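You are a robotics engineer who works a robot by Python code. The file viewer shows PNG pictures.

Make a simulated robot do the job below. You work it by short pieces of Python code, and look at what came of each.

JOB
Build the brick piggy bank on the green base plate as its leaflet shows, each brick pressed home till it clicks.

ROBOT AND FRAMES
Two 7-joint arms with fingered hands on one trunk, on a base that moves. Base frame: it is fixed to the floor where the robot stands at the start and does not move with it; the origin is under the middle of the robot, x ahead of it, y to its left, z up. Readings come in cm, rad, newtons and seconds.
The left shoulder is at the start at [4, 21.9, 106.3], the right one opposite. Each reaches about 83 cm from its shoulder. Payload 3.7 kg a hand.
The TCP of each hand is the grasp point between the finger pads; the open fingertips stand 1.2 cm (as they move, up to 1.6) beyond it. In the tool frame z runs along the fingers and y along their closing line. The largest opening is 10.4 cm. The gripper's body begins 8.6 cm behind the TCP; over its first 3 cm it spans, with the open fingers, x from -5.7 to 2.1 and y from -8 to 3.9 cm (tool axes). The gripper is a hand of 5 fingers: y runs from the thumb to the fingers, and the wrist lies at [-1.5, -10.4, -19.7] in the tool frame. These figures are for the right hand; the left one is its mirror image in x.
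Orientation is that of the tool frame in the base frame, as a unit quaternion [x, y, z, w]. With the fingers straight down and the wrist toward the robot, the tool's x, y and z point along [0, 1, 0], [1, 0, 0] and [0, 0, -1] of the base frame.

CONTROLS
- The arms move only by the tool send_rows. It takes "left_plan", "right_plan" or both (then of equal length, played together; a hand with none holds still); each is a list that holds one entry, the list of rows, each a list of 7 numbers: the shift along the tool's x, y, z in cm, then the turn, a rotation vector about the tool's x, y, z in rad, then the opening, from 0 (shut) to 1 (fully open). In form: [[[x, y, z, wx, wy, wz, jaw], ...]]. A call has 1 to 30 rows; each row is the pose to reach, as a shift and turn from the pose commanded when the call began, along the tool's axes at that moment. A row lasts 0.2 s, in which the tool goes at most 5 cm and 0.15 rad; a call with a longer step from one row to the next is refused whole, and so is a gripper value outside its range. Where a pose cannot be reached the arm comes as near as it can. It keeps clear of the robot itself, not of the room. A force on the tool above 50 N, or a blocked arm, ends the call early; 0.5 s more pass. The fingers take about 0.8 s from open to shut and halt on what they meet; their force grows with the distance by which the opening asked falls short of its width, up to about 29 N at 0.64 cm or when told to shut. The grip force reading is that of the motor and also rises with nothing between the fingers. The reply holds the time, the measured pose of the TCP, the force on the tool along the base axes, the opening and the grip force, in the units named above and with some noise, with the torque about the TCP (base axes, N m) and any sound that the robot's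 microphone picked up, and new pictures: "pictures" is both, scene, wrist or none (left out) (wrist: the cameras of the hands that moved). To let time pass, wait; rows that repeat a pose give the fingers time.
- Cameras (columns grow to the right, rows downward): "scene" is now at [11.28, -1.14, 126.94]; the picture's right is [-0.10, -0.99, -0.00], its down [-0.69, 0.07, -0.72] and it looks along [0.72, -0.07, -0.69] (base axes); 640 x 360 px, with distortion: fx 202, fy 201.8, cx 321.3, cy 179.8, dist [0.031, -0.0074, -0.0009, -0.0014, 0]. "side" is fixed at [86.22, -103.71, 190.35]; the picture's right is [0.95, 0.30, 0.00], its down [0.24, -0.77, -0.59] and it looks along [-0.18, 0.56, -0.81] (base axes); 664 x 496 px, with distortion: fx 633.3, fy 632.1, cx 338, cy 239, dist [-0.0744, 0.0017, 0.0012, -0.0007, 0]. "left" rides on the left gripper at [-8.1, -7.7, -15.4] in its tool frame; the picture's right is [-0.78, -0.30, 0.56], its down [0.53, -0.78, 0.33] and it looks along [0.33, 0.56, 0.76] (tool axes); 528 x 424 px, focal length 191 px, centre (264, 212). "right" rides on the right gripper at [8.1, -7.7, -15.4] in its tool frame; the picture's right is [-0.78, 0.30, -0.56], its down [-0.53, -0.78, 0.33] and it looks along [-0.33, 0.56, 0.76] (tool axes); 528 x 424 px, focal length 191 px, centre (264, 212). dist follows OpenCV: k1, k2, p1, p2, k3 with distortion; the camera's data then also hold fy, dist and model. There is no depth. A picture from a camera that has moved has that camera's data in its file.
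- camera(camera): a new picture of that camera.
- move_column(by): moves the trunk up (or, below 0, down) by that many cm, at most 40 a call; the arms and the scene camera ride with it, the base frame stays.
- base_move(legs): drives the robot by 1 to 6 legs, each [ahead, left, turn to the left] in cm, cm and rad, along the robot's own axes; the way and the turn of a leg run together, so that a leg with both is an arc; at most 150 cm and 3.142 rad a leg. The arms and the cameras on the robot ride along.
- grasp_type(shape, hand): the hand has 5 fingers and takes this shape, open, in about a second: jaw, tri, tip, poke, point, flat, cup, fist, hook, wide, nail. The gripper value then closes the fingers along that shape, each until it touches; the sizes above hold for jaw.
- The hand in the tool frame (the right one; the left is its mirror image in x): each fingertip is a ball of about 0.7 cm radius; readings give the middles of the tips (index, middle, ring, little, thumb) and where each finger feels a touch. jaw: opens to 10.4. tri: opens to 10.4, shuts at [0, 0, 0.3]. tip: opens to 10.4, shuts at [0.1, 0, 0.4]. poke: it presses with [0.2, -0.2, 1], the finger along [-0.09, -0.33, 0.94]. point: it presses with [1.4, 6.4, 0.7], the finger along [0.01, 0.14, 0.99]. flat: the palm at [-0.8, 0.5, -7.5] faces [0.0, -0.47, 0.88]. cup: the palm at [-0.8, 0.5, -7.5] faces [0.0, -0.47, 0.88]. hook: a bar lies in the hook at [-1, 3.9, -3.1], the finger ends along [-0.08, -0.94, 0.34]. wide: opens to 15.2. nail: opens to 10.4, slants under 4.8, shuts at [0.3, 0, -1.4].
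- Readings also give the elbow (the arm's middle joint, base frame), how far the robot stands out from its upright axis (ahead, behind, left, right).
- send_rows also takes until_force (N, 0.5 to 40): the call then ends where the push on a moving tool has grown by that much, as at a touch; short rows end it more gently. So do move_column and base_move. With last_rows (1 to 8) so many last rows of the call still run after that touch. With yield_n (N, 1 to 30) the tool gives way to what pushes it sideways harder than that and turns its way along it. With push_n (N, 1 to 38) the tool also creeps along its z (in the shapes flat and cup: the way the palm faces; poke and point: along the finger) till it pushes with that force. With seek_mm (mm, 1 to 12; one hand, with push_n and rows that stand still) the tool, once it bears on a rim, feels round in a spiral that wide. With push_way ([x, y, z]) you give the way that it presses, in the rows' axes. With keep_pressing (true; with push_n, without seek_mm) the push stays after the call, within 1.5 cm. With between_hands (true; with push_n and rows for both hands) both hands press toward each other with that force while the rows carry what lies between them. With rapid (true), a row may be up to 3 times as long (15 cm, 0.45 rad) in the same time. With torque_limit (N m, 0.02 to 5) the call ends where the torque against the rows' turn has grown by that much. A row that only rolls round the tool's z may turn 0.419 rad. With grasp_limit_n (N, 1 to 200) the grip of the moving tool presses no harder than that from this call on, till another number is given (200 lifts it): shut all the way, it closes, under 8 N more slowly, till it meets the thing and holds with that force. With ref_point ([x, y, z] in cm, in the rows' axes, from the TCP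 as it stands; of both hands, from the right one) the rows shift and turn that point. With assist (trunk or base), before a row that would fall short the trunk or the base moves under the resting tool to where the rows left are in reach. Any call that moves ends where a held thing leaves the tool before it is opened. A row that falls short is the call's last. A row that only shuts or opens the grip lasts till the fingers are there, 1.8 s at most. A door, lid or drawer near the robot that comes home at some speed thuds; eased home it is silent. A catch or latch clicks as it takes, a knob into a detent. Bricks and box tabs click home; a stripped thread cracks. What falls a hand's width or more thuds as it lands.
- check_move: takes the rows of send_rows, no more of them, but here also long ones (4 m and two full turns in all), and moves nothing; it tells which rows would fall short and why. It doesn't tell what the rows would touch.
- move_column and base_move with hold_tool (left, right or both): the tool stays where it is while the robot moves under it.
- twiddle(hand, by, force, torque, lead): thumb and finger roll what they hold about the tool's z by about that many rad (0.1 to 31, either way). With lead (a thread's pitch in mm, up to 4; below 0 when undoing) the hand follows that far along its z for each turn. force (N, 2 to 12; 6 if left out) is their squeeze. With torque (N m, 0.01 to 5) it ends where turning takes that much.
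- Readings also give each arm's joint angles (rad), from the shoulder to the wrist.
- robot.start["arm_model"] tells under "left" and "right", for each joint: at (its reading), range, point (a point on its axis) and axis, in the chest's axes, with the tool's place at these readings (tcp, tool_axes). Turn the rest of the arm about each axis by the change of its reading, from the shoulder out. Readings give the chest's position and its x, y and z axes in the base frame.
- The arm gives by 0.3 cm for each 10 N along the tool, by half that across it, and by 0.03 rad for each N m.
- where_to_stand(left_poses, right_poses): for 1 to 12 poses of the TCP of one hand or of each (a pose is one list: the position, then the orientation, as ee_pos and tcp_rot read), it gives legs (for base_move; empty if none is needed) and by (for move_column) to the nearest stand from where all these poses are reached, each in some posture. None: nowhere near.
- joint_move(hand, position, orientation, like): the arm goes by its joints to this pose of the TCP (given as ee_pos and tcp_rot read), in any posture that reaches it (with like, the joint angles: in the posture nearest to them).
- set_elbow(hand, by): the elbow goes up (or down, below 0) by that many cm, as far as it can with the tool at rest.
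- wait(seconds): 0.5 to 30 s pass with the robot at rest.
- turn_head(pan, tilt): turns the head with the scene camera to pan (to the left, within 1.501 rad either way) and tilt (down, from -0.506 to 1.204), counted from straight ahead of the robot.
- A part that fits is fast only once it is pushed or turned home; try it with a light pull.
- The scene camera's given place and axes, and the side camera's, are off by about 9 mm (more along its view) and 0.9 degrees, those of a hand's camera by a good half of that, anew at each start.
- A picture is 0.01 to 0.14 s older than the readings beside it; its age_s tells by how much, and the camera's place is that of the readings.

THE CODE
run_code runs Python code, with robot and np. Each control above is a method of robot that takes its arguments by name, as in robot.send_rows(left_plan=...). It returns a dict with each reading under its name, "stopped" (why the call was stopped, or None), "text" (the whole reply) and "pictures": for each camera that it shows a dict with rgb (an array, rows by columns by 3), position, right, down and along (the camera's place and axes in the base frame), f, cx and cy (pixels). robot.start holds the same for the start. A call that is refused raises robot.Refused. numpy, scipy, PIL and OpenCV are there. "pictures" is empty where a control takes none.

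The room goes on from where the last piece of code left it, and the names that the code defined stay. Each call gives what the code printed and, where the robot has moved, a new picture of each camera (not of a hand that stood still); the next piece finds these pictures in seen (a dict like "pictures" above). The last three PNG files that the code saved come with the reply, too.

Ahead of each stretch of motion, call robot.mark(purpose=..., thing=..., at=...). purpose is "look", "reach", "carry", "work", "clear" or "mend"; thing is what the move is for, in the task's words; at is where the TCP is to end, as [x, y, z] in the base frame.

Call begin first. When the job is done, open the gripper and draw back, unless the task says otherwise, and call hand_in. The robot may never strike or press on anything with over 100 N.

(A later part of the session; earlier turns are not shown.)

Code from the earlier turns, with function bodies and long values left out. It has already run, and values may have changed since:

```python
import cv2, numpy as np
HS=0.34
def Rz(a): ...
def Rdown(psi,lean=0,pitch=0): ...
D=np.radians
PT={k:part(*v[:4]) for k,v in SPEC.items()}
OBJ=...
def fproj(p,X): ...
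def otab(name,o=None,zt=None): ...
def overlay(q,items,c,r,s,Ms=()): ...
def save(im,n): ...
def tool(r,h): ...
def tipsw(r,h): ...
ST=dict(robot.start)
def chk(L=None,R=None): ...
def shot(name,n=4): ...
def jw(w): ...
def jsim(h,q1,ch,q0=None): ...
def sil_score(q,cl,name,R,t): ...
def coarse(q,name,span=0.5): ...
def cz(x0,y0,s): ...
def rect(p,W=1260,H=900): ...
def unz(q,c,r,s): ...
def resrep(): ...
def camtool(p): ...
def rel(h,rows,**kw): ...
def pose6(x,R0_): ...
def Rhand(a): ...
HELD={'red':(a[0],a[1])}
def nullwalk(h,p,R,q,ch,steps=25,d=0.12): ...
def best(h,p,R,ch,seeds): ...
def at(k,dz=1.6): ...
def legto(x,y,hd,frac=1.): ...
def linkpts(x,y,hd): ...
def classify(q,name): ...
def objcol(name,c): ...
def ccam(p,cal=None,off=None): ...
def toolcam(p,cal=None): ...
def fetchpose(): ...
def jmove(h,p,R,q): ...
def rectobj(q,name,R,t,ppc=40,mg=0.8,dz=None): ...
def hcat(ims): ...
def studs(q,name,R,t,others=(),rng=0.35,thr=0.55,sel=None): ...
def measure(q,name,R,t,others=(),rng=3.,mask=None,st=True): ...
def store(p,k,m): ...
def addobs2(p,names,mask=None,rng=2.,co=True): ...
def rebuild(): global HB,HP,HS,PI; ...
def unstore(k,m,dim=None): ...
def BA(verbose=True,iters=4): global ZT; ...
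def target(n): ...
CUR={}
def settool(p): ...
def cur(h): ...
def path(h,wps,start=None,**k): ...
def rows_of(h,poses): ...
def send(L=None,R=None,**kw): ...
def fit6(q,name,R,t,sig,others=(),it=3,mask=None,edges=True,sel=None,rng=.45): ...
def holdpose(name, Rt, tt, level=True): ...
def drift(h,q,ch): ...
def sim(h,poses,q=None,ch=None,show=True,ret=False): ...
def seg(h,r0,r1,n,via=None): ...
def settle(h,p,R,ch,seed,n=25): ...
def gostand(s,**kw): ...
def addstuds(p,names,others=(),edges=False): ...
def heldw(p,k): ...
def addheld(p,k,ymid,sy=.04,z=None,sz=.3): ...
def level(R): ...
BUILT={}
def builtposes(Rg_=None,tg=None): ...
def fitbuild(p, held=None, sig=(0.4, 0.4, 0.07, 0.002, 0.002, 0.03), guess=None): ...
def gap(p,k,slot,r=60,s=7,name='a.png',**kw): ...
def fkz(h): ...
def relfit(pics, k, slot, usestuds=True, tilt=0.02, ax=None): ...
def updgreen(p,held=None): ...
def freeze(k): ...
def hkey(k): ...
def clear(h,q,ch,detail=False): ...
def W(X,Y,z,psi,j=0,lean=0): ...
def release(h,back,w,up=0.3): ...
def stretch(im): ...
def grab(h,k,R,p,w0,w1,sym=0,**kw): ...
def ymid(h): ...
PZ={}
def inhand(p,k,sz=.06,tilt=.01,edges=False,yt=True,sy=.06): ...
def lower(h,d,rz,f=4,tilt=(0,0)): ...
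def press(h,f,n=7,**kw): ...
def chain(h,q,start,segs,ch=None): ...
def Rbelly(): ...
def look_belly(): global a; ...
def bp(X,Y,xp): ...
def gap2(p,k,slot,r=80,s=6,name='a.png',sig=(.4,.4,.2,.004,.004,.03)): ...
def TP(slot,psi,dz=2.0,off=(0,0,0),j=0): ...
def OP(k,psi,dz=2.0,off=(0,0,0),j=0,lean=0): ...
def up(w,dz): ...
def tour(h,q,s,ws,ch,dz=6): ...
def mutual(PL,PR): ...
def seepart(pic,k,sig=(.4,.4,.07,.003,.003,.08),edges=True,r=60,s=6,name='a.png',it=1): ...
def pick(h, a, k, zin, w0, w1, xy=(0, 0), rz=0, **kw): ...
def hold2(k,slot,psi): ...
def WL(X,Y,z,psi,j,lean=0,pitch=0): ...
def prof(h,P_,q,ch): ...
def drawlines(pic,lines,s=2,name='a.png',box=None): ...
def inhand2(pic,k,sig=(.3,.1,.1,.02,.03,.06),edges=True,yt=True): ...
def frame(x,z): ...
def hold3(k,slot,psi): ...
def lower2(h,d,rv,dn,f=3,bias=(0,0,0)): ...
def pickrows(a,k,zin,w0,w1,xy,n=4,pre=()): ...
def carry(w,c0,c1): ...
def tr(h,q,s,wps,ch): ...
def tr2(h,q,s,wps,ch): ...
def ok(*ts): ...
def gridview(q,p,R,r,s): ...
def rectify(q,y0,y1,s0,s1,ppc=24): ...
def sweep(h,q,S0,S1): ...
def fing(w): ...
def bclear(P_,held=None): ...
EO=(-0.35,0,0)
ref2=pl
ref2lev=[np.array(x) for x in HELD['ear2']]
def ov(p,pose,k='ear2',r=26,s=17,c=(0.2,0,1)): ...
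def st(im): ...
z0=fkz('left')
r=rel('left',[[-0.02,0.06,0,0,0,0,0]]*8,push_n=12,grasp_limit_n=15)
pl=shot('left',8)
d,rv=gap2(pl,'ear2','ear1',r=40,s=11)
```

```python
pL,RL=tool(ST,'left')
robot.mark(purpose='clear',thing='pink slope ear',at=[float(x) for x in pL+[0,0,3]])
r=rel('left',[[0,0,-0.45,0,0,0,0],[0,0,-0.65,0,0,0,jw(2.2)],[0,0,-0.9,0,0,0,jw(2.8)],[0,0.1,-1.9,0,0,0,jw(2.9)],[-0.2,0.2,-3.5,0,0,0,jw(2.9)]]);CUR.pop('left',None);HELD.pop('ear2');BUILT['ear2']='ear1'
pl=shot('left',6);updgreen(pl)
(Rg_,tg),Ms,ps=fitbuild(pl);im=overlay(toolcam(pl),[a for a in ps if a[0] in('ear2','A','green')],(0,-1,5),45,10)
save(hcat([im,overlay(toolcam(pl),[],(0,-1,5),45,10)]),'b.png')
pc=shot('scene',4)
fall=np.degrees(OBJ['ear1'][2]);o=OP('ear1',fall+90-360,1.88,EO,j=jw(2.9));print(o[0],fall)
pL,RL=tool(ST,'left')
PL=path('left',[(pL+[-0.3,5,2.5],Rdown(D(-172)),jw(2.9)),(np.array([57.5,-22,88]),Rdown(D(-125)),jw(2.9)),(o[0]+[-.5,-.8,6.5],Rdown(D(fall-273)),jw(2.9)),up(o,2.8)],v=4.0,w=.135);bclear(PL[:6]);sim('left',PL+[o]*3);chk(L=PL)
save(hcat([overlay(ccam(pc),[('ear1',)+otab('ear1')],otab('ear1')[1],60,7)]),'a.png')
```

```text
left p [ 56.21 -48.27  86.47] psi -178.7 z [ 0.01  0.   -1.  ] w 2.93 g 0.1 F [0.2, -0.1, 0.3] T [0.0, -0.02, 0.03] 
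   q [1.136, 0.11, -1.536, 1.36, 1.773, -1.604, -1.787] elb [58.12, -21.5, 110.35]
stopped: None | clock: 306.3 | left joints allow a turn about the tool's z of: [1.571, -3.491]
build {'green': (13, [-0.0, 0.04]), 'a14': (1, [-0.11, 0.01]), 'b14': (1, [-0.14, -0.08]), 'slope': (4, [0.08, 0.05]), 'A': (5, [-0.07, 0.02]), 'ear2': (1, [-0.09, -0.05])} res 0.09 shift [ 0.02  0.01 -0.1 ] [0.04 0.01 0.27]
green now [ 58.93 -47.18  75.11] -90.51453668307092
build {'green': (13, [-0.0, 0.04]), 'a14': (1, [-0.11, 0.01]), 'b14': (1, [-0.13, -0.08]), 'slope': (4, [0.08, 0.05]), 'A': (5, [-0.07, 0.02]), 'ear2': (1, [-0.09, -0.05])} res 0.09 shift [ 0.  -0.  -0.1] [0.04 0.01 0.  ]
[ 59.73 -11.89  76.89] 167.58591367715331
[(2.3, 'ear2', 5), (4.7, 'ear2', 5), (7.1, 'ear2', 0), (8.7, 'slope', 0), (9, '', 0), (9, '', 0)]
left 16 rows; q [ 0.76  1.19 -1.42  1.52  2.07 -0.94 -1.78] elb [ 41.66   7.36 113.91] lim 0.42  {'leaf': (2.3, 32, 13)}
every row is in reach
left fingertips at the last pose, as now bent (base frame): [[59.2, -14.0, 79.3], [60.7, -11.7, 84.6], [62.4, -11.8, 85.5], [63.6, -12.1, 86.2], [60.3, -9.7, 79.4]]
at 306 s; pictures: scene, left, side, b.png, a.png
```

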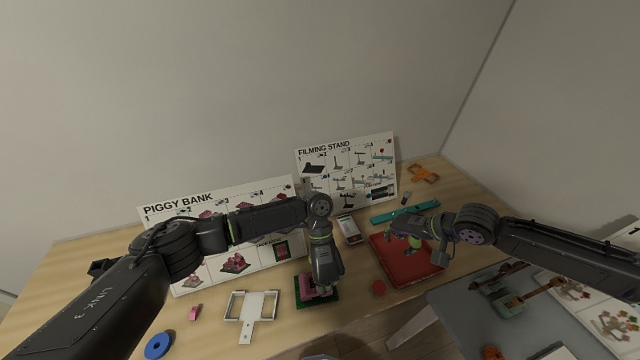

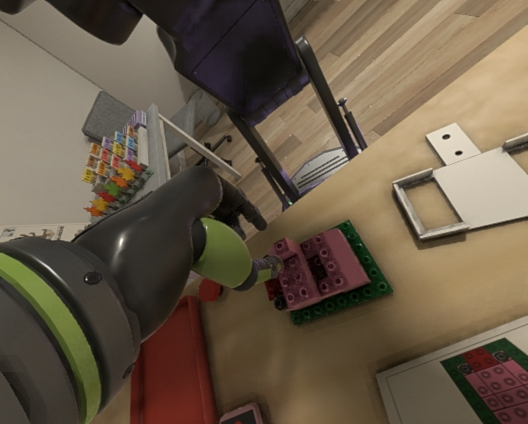

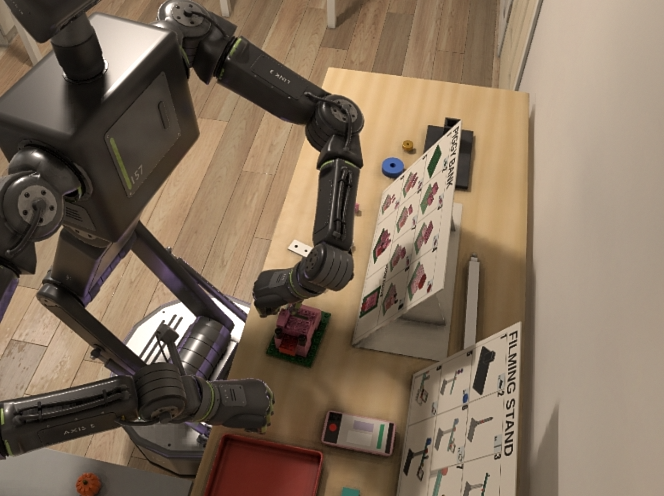

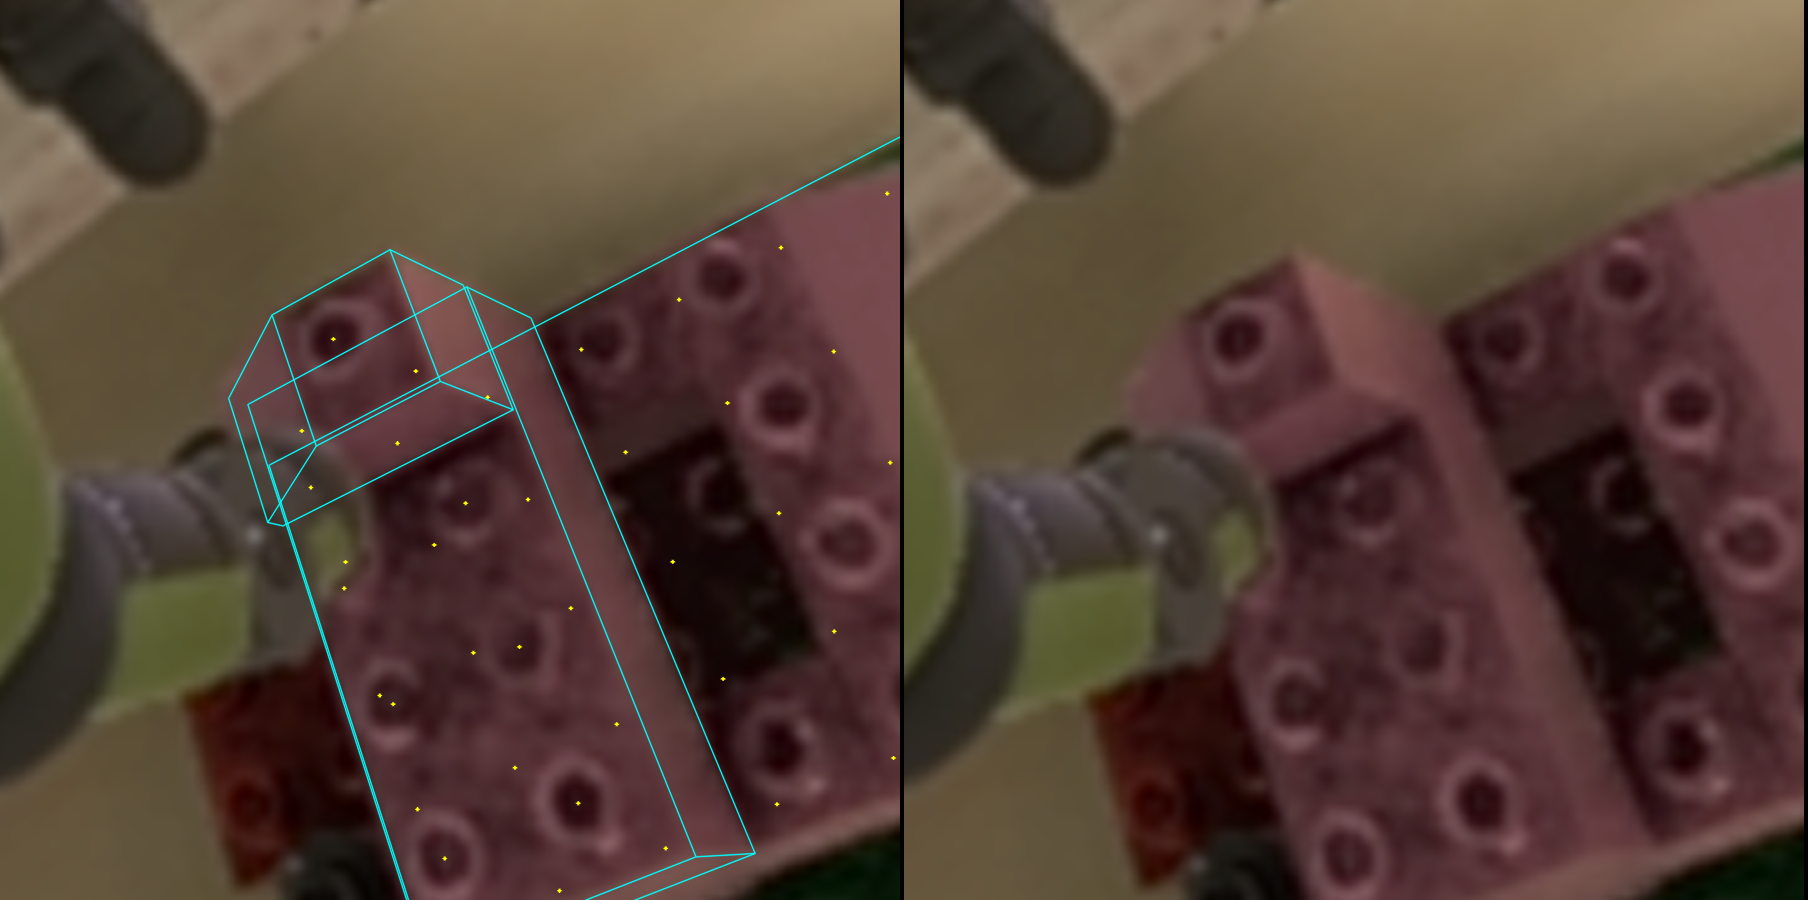

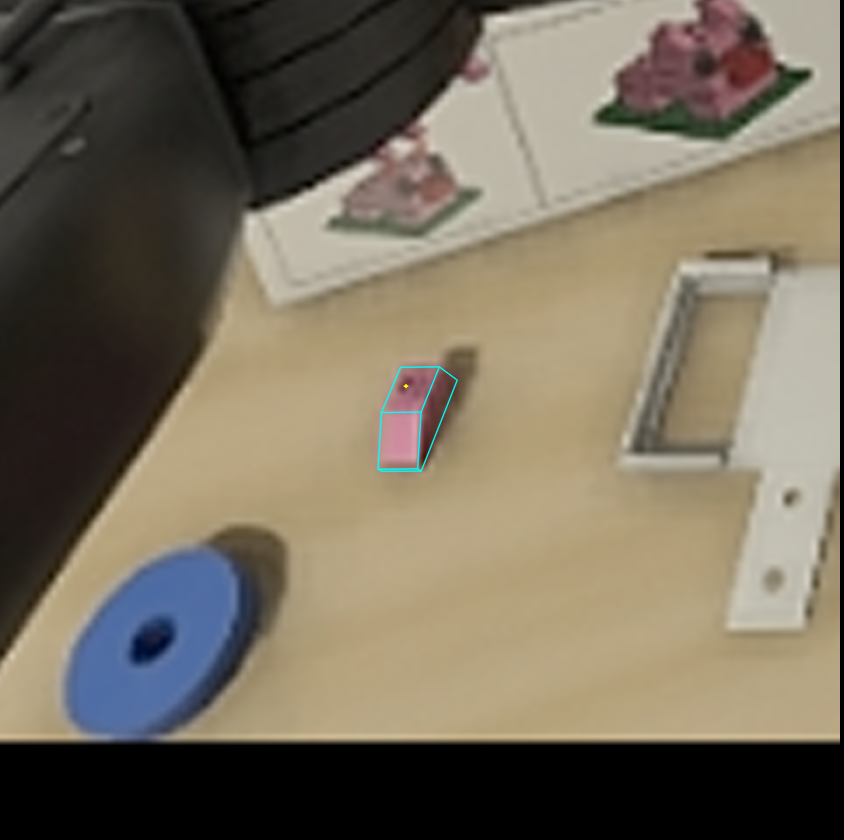

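```python
robot.mark(purpose='reach',thing='last pink slope ear',at=[float(x) for x in o[0]])
r=send(L=PL);pl=shot('left',6);a=seepart(pl,'ear1',r=40,s=11,it=2)
```

```text
left p [ 59.72 -11.91  79.74] psi -102.7 z [-0. -0. -1.] w 2.94 g 0.0 F [0.4, -0.5, 0.0] T [0.02, -0.01, -0.03] 
   q [0.756, 1.243, -1.349, 1.602, 2.042, -0.988, -1.716] elb [40.65, 8.25, 114.88]
stopped: None | clock: 310.1 | left joints allow a turn about the tool's z of: [2.269, -0.698]
ear1 t [-0.3   0.06  4.66] turn [-0.04 -0.02 -3.83] pts 59 studs 1 res 0.19
ear1 t [-0.3   0.05  4.64] turn [-0.03 -0.01 -0.09] pts 59 studs 1 res 0.22
ear1 at [ 59.33 -11.95  75.04] yaw 171.5
at 310 s; pictures: scene, left, side, a.png
```

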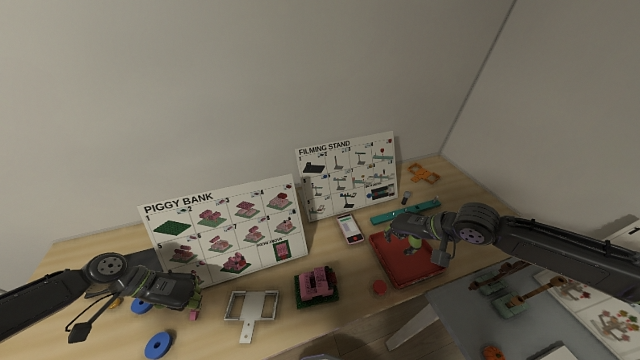

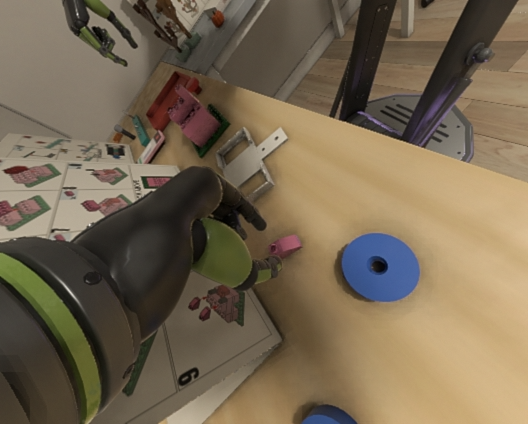

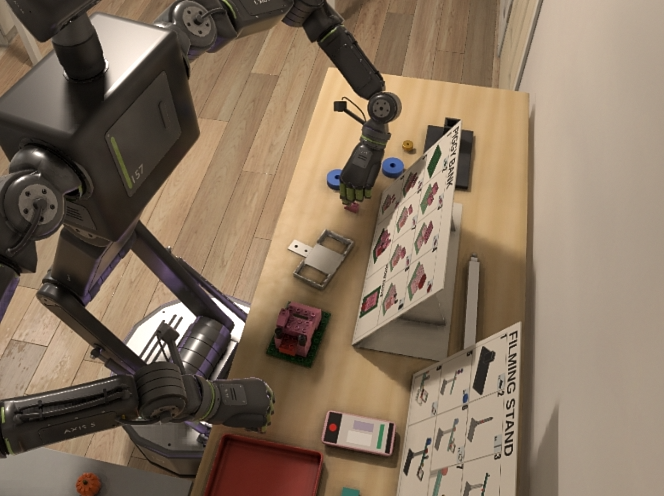

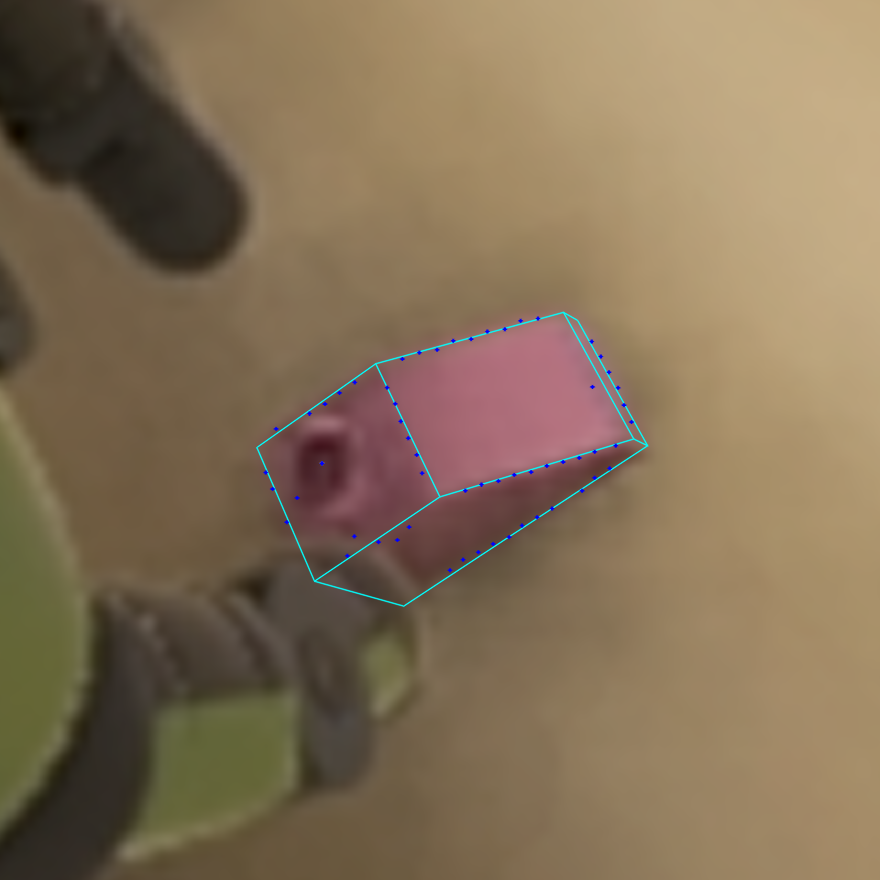

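```python
rows=pickrows(a,'ear1',1.85,2.7,1.95,(-0.52,-0.03),n=3)
r=rel('left',rows,grasp_limit_n=10);CUR.pop('left',None);print(np.array(ST['left_fingertips'])[[0,4]])
pl=shot('left',8);PZ['ear1']=tool(ST,'left')[0][2]-75.0
for i in range(2): a=inhand(pl,'ear1',edges=True,tilt=.002,sz=.04)
ref1=pl;ref1lev=[np.array(x) for x in HELD['ear1']];print(ref1lev)
save(overlay(toolcam(pl),[('ear1',a[0],a[1])],(0,0,1),40,11,[a[2]]),'a.png')
Rt,tt=target('ear2');hp=holdpose('ear1',Rt,tt+[0,0,1.2]);hv=(hp[0],hp[1],0);print(hv[0],np.degrees(np.arctan2(hp[1][1,1],hp[1][0,1])))
pL,RL=tool(ST,'left')
PL=path('left',[(pL+[-.3,-.2,3.5],RL,0),(np.array([58.5,-20,86.5]),Rdown(D(-78)),0),(np.array([60,-41,89.5]),Rdown(D(-20)),0),(hv[0]+[0,.8,2.6],Rdown(D(-3)),0),hv],v=3.8,w=.13);bclear(PL[-10:],'ear1');sim('left',PL);chk(L=PL)
pr_=tool(ST,'right');mutual(PL,[(pr_[0],pr_[1],0)]*len(PL))
```

```text
ear1 [0.22 0.04 2.79] -4.360933771610196
left p [ 59.88 -11.95  76.88] psi -98.4 z [-0. -0. -1.] w 1.15 g 10.7 F [0.6, 0.3, -0.2] T [0.0, -0.02, -0.04] 
   q [0.728, 1.204, -1.386, 1.541, 2.072, -0.897, -1.724] elb [41.06, 7.76, 113.94]
stopped: None | clock: 312.7 | left_mean force: [-0.03, -0.03, 0.15] | left_touch: [[-0.03, 0.78, 0.36], -, -, -, [-0.03, -0.83, 0.25]] | right_mean force: [-0.43, 0.22, 0.22] | left joints allow a turn about the tool's z of: [2.443, -0.698]
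[[-0.15  1.19  0.39]
 [ 0.01 -1.24  0.28]]
ear1 t [-0.46  0.03  1.86] turn [ 0.02 -0.01  2.69] pts 66 studs 1 res 0.28
ear1 t [-0.46  0.03  1.86] turn [ 0.01 -0.01  0.21] pts 64 studs 1 res 0.28
[array([[-1.  , -0.05,  0.  ],
       [-0.05,  1.  ,  0.  ],
       [-0.  ,  0.  , -1.  ]]), array([-0.46,  0.03,  1.86])]
[ 61.26 -48.34  85.11] 2.384659975045708
[(9, '', 0), (9, '', 0), (9, '', 0), (8.7, 'slope', 16), (7.6, 'slope', 16), (6.0, 'ear2', 16), (4.4, 'ear2', 16), (3.7, 'ear2', 5), (2.4, 'A', 15), (0.8, 'A', 15)]
left 17 rows; q [ 0.69  0.18 -1.37  1.89  0.06 -1.8   1.48] elb [ 50.22 -18.43  99.42] lim 0.17  {'leaf': (2.7, 32, 0), 'self': (7.1, 3, 16)}
every row is in reach
left fingertips at the last pose, as now bent (base frame): [[62.7, -48.5, 84.7], [61.1, -47.6, 90.2], [60.7, -46.0, 91.0], [60.5, -45.0, 91.7], [60.2, -48.5, 84.8]]
between arms [42. 42. 42. 42. 42. 39. 36. 34. 32. 29. 26. 23. 19. 15. 11. 10. 10.]
at 313 s; pictures: scene, left, side, a.png
```

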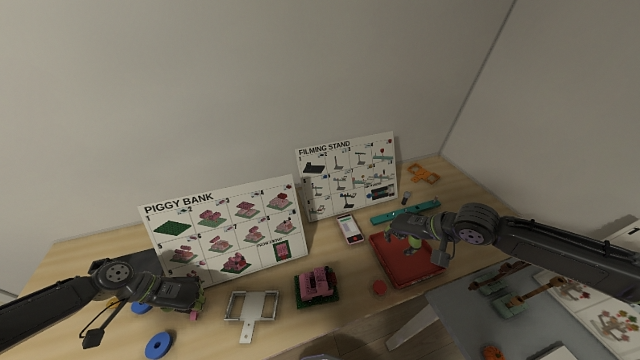

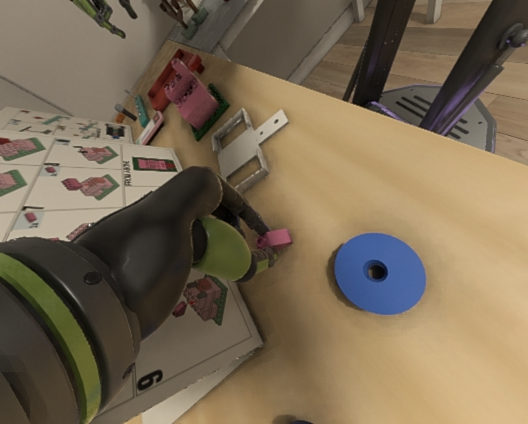

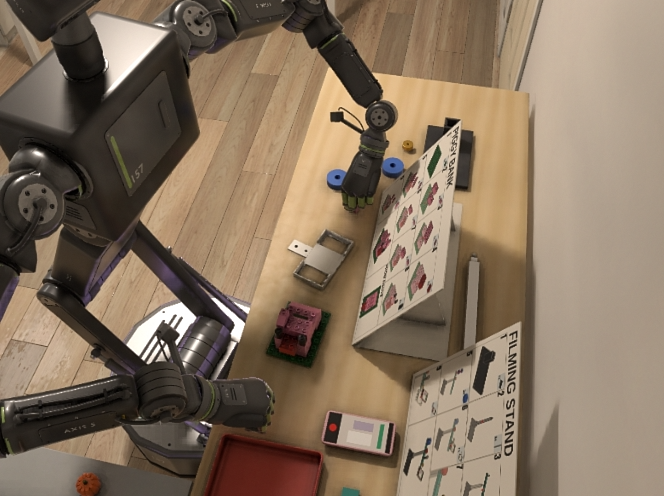

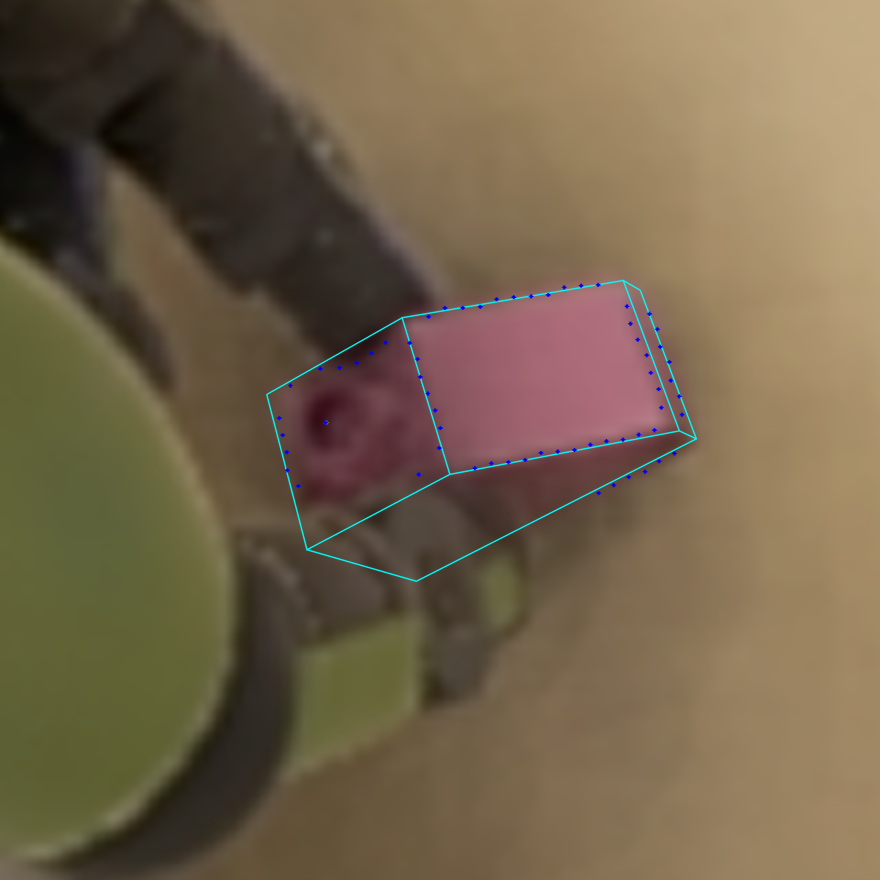

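```python
robot.mark(purpose='carry',thing='last pink slope ear',at=[float(x) for x in hv[0]])
r=send(L=PL)
pl=shot('left',8);a=inhand2(pl,'ear1');a=inhand2(pl,'ear1');d,rv=gap2(pl,'ear1','ear2',r=50,s=9)
save(hcat([st(ov(ref1,ref1lev,'ear1',c=(-.4,0,1))),st(ov(pl,ref1lev,'ear1',c=(-.4,0,1)))]),'b.png')
```

```text
left p [ 61.27 -48.43  85.01] psi 2.6 z [ 0.  0. -1.] w 1.05 g 10.1 F [-1.4, 0.6, -0.4] T [-0.02, -0.01, 0.0] 
   q [0.67, 0.18, -1.347, 1.89, 0.049, -1.799, 1.464] elb [50.0, -18.44, 99.32]
stopped: None | clock: 317.3 | left_touch: [[0.05, 0.79, 0.35], -, -, -, [-0.04, -0.74, 0.37]] | left joints allow a turn about the tool's z of: [4.538, -0.349]
ear1 t [-0.55 -0.04  1.89] turn [ 0.53  0.39 -2.93] pts 51 studs 1 res 0.21
up in tool [ -0.65   0.96 -99.99] x [-100.      0.06    0.65]
ear1 t [-0.54 -0.04  1.91] turn [ 0.43  0.04 -0.48] pts 51 studs 1 res 0.16
up in tool [ -0.71   1.72 -99.98] x [-99.99   0.89   0.73]
build {'green': (9, [-0.05, 0.06]), 'red': (3, [0.07, -0.07]), 'slope': (1, [0.61, 0.19]), 'A': (4, [-0.01, 0.0]), 'ear2': (1, [-0.0, 0.04])} res 0.11 shift [ 0.12 -0.08 -0.03] [0.04 0.09 0.44]
TO GO (tool axes) [ 0.14 -0.08  1.  ] turn deg [-0.88 -0.36  3.97] build up in tool [  -0.15    0.16 -100.  ]
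at 317 s; pictures: scene, left, side, a.png, b.png
```

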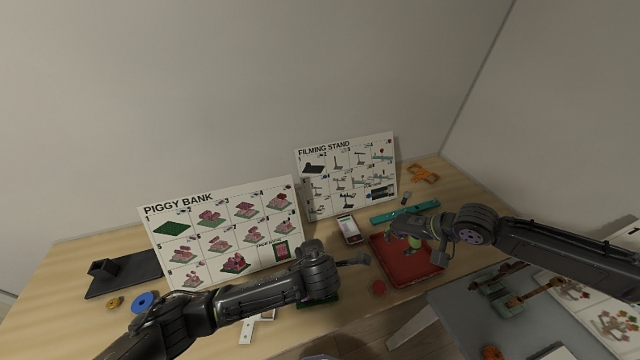

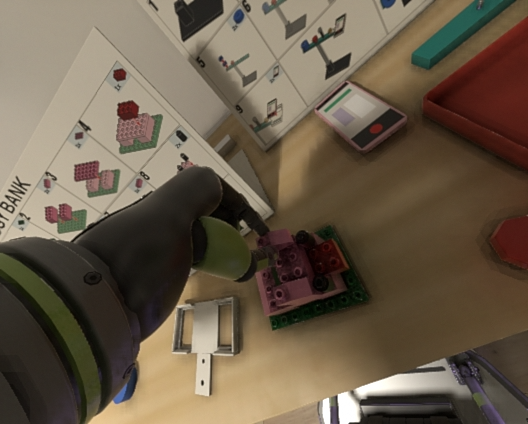

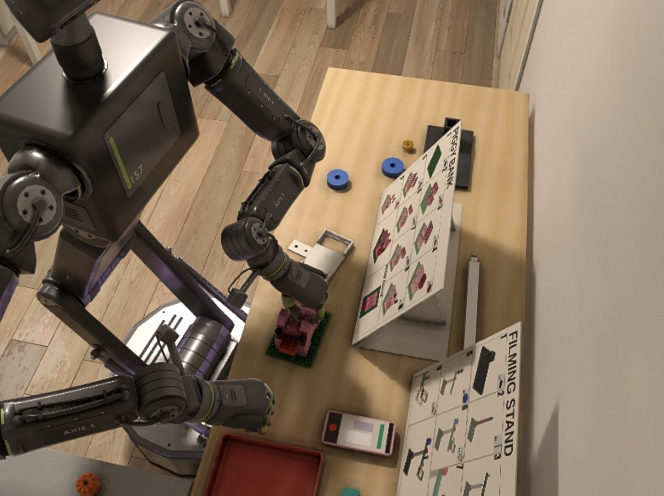

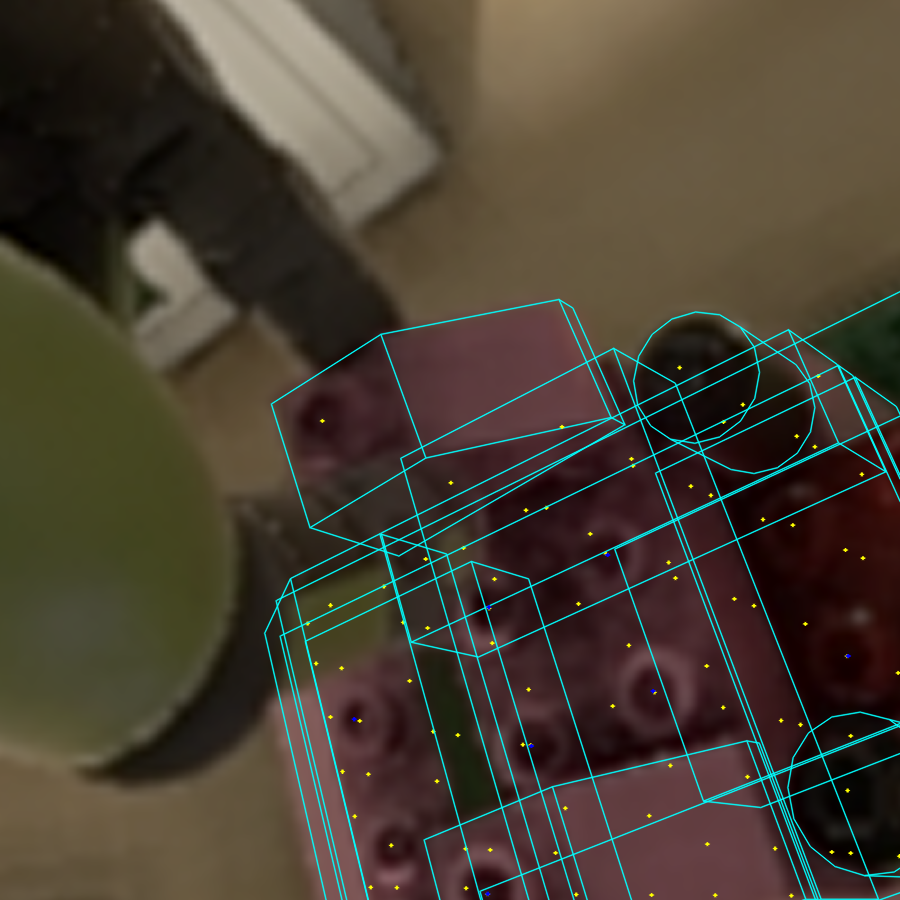

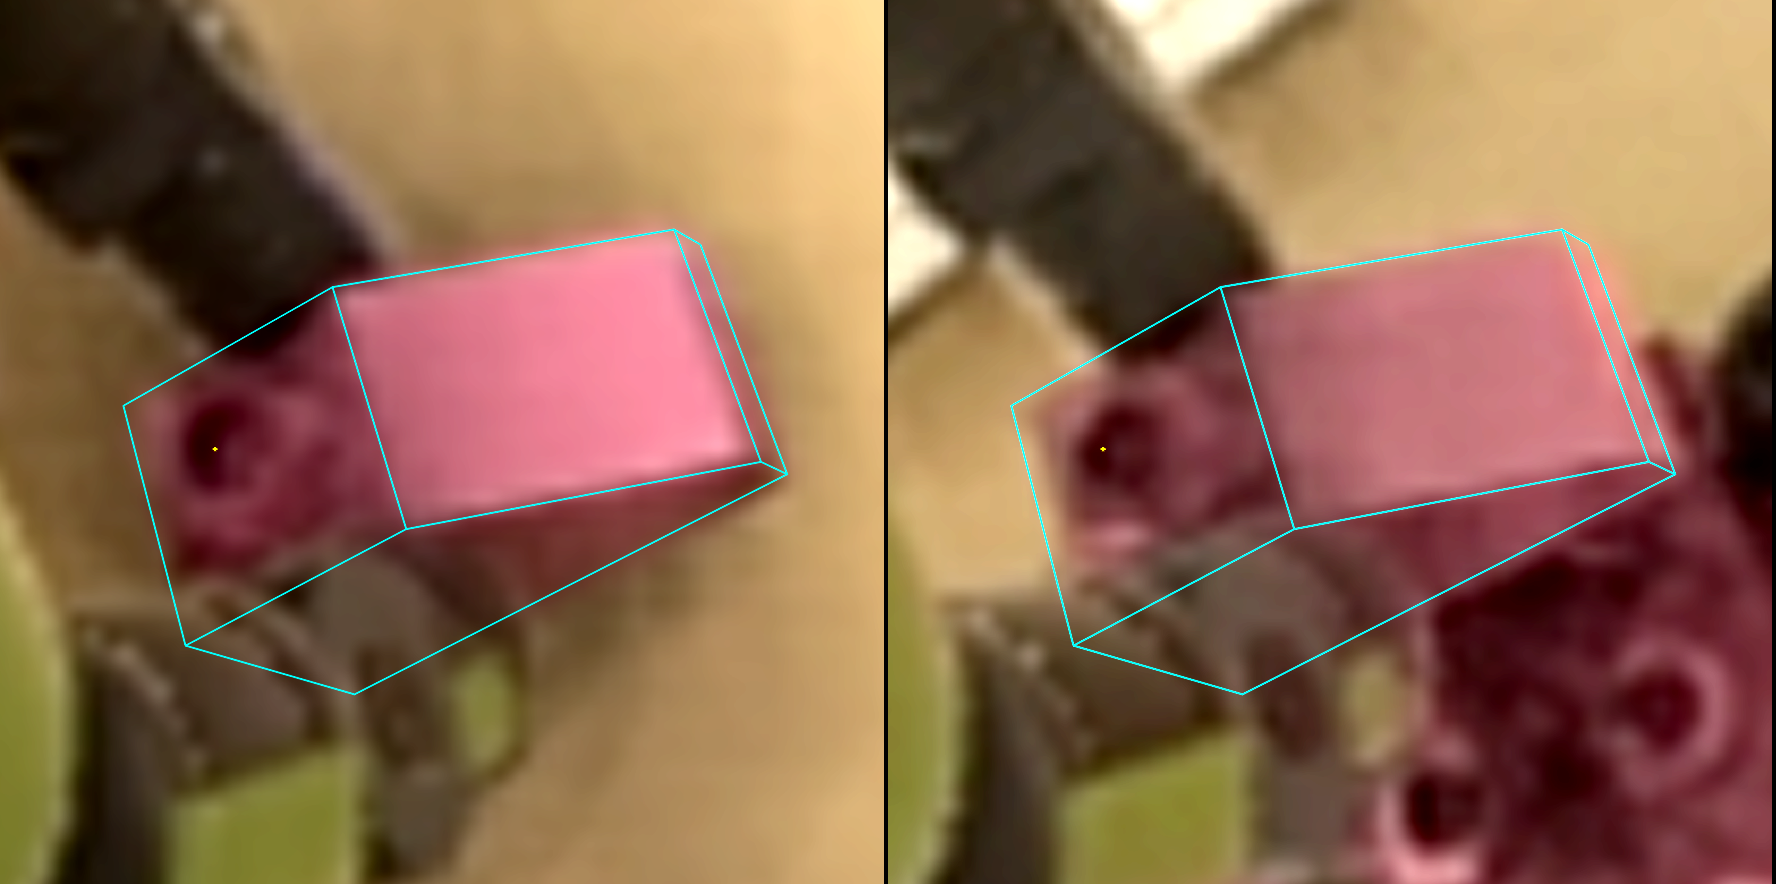

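```python
pl=shot('left',12)
def slopeview(p,pose,ppc=120):
    q=toolcam(p);R,t=pose;ss,vv=np.meshgrid(np.arange(-1.3,2.9,1/ppc),np.arange(1.4,-1.4,-1/ppc))
    dr=np.array([1.59,0,0.35-1.83]);dr/=np.linalg.norm(dr)
    X=np.array([0,0,1.83])+ss[...,None]*dr+vv[...,None]*np.array([0,1.,0])
    uv=fproj(q,X.reshape(-1,3)@R.T+t)[0].reshape(ss.shape+(2,)).astype(np.float32);im=cv2.remap(q['rgb'].astype(np.float32),uv[...,0],uv[...,1],cv2.INTER_CUBIC)
    pink=im[...,0]+im[...,2]-2*im[...,1];lum=im.sum(-1);out=[]
    for s_ in np.arange(0.35,1.95,0.25):
        j=int((s_+1.3)*ppc);e=[]
        for sign,chn in((1,pink),(-1,lum)):
            pf=chn[:,j-12:j+12].mean(1);i0=int((1.4-sign*.79)*ppc);seg=np.gradient(cv2.GaussianBlur(pf[:,None],(0,0),5)[:,0])[i0-30:i0+30]*sign;i=np.argmax(seg);e.append(1.4-(i0-30+i)/ppc)
        out.append([s_]+e)
    out=np.array(out);print(np.round(out[:,1],2),np.round(out[:,2],2),'slopes deg',np.degrees(np.polyfit(out[:,0]*dr[0],out[:,1],1)[0]).round(1),np.degrees(np.polyfit(out[:,0]*dr[0],out[:,2],1)[0]).round(1))
    im=st(im)
    for v in(-.79,.79): cv2.line(im,(0,int((1.4-v)*ppc)),(2000,int((1.4-v)*ppc)),(0,255,255),1)
    for s_ in(0,2.17): cv2.line(im,(int((s_+1.3)*ppc),0),(int((s_+1.3)*ppc),900),(0,255,255),1)
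    return im
pose=(Rz(D(1.5))@np.diag([-1.,1,-1]),np.array([-0.53,0.0,1.87]))
save(hcat([slopeview(ref1,pose),slopeview(pl,pose)]),'a.png')
HELD['ear1']=pose;a=inhand(pl,'ear1',edges=True,tilt=.005,sz=.04);print(np.degrees(np.arctan2(-a[0][1,0],-a[0][0,0])))
save(overlay(toolcam(pl),[('ear1',a[0],a[1])],(-.4,0,1),26,17,[a[2]]),'b.png')
```

```text
[0.77 0.78 0.78 0.81 0.78 0.77 0.8 ] [-0.77 -0.79 -0.77 -0.8  -0.78 -0.79 -0.77] slopes deg 0.5 -0.1
[0.77 0.73 0.76 0.8  0.78 0.77 0.81] [-0.76 -0.76 -0.77 -0.77 -0.77 -0.77 -0.77] slopes deg 2.3 -0.7
ear1 t [-0.55 -0.02  1.89] turn [ 0.05  0.05 -0.98] pts 51 studs 1 res 0.26
0.5184991936122556
at 317 s; pictures: a.png, b.png
```

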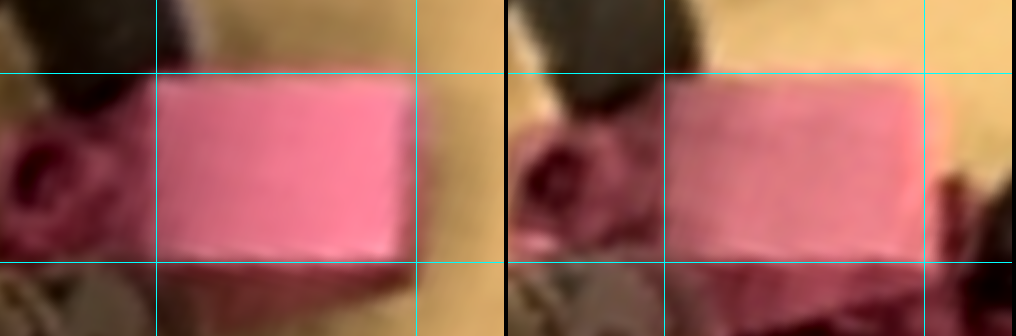

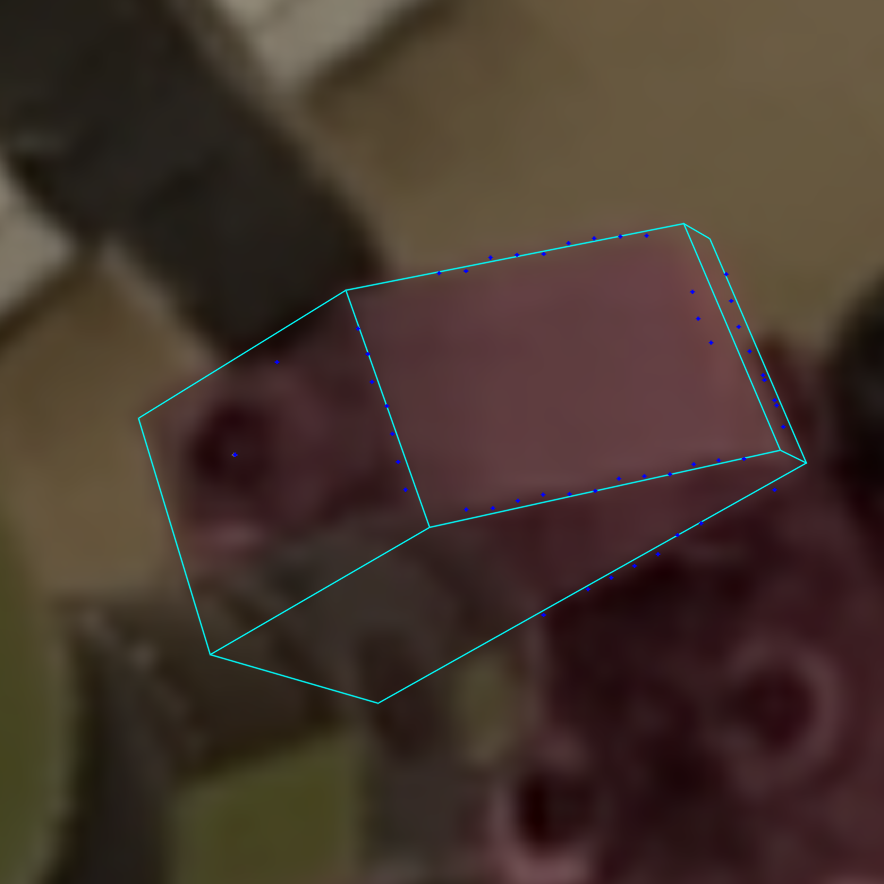

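```python
HELD['ear1']=(Rz(D(1.0))@np.diag([-1.,1,-1]),np.array([-0.54,0.0,1.87]));d,rv=gap2(pl,'ear1','ear2',r=50,s=9)
robot.mark(purpose='work',thing='last pink slope ear',at=[float(x) for x in tool(ST,'left')[0]-[0,0,d[2]]])
r=lower2('left',d,[0,0,rv[2]],[0,0,1],f=2.5);print(r.get('heard'))
pl=shot('left',8);d,rv=gap2(pl,'ear1','ear2',r=40,s=11);save(hcat([st(ov(pl,HELD['ear1'],'ear1',c=(-.4,0,1))),st(ov(pl,None,c=(-.4,0,1)))]),'b.png')
```

```text
build {'green': (9, [-0.05, 0.06]), 'red': (3, [0.07, -0.07]), 'slope': (1, [0.59, 0.19]), 'A': (4, [-0.01, -0.0]), 'ear2': (1, [-0.01, 0.05])} res 0.11 shift [ 0.12 -0.08 -0.03] [0.04 0.09 0.44]
TO GO (tool axes) [ 0.13 -0.11  1.03] turn deg [0.1  0.08 2.45] build up in tool [  -0.14    0.16 -100.  ]
left p [ 61.32 -48.37  84.51] psi 0.2 z [-0.  0. -1.] w 1.05 g 10.1 F [0.9, 0.2, -0.2] T [0.0, 0.0, -0.03] 
   q [0.668, 0.197, -1.354, 1.892, 0.054, -1.759, 1.438] elb [49.76, -18.05, 98.98]
stopped: stopped in row 6 (left hand): the force on the tool changed by as much as was asked; the commanded pose now lies on the row's line, as far along as the tool got | clock: 319.0 | left_touch: [[0.02, 0.82, 0.4], -, -, -, [0.11, -0.73, 0.28]] | left joints allow a turn about the tool's z of: [4.363, -0.524] | stopped in row 6 (left hand): the force on the tool changed by as much as was asked; the commanded pose now lies on the row's line, as far along as the tool got
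moved [-0.    0.03 -0.48] of 1.03
None
build {'green': (10, [0.04, -0.03]), 'red': (4, [-0.05, -0.16]), 'slope': (1, [0.18, 0.48]), 'A': (3, [-0.18, -0.2]), 'ear2': (1, [-0.01, 0.31])} res 0.17 shift [-0.02 -0.07 -0.21] [-0.13  0.09  0.15]
TO GO (tool axes) [ 0.06 -0.13  0.51] turn deg [-0.17 -0.13 -0.06] build up in tool [   0.22   -0.3  -100.  ]
at 319 s; pictures: scene, left, side, a.png, b.png
```

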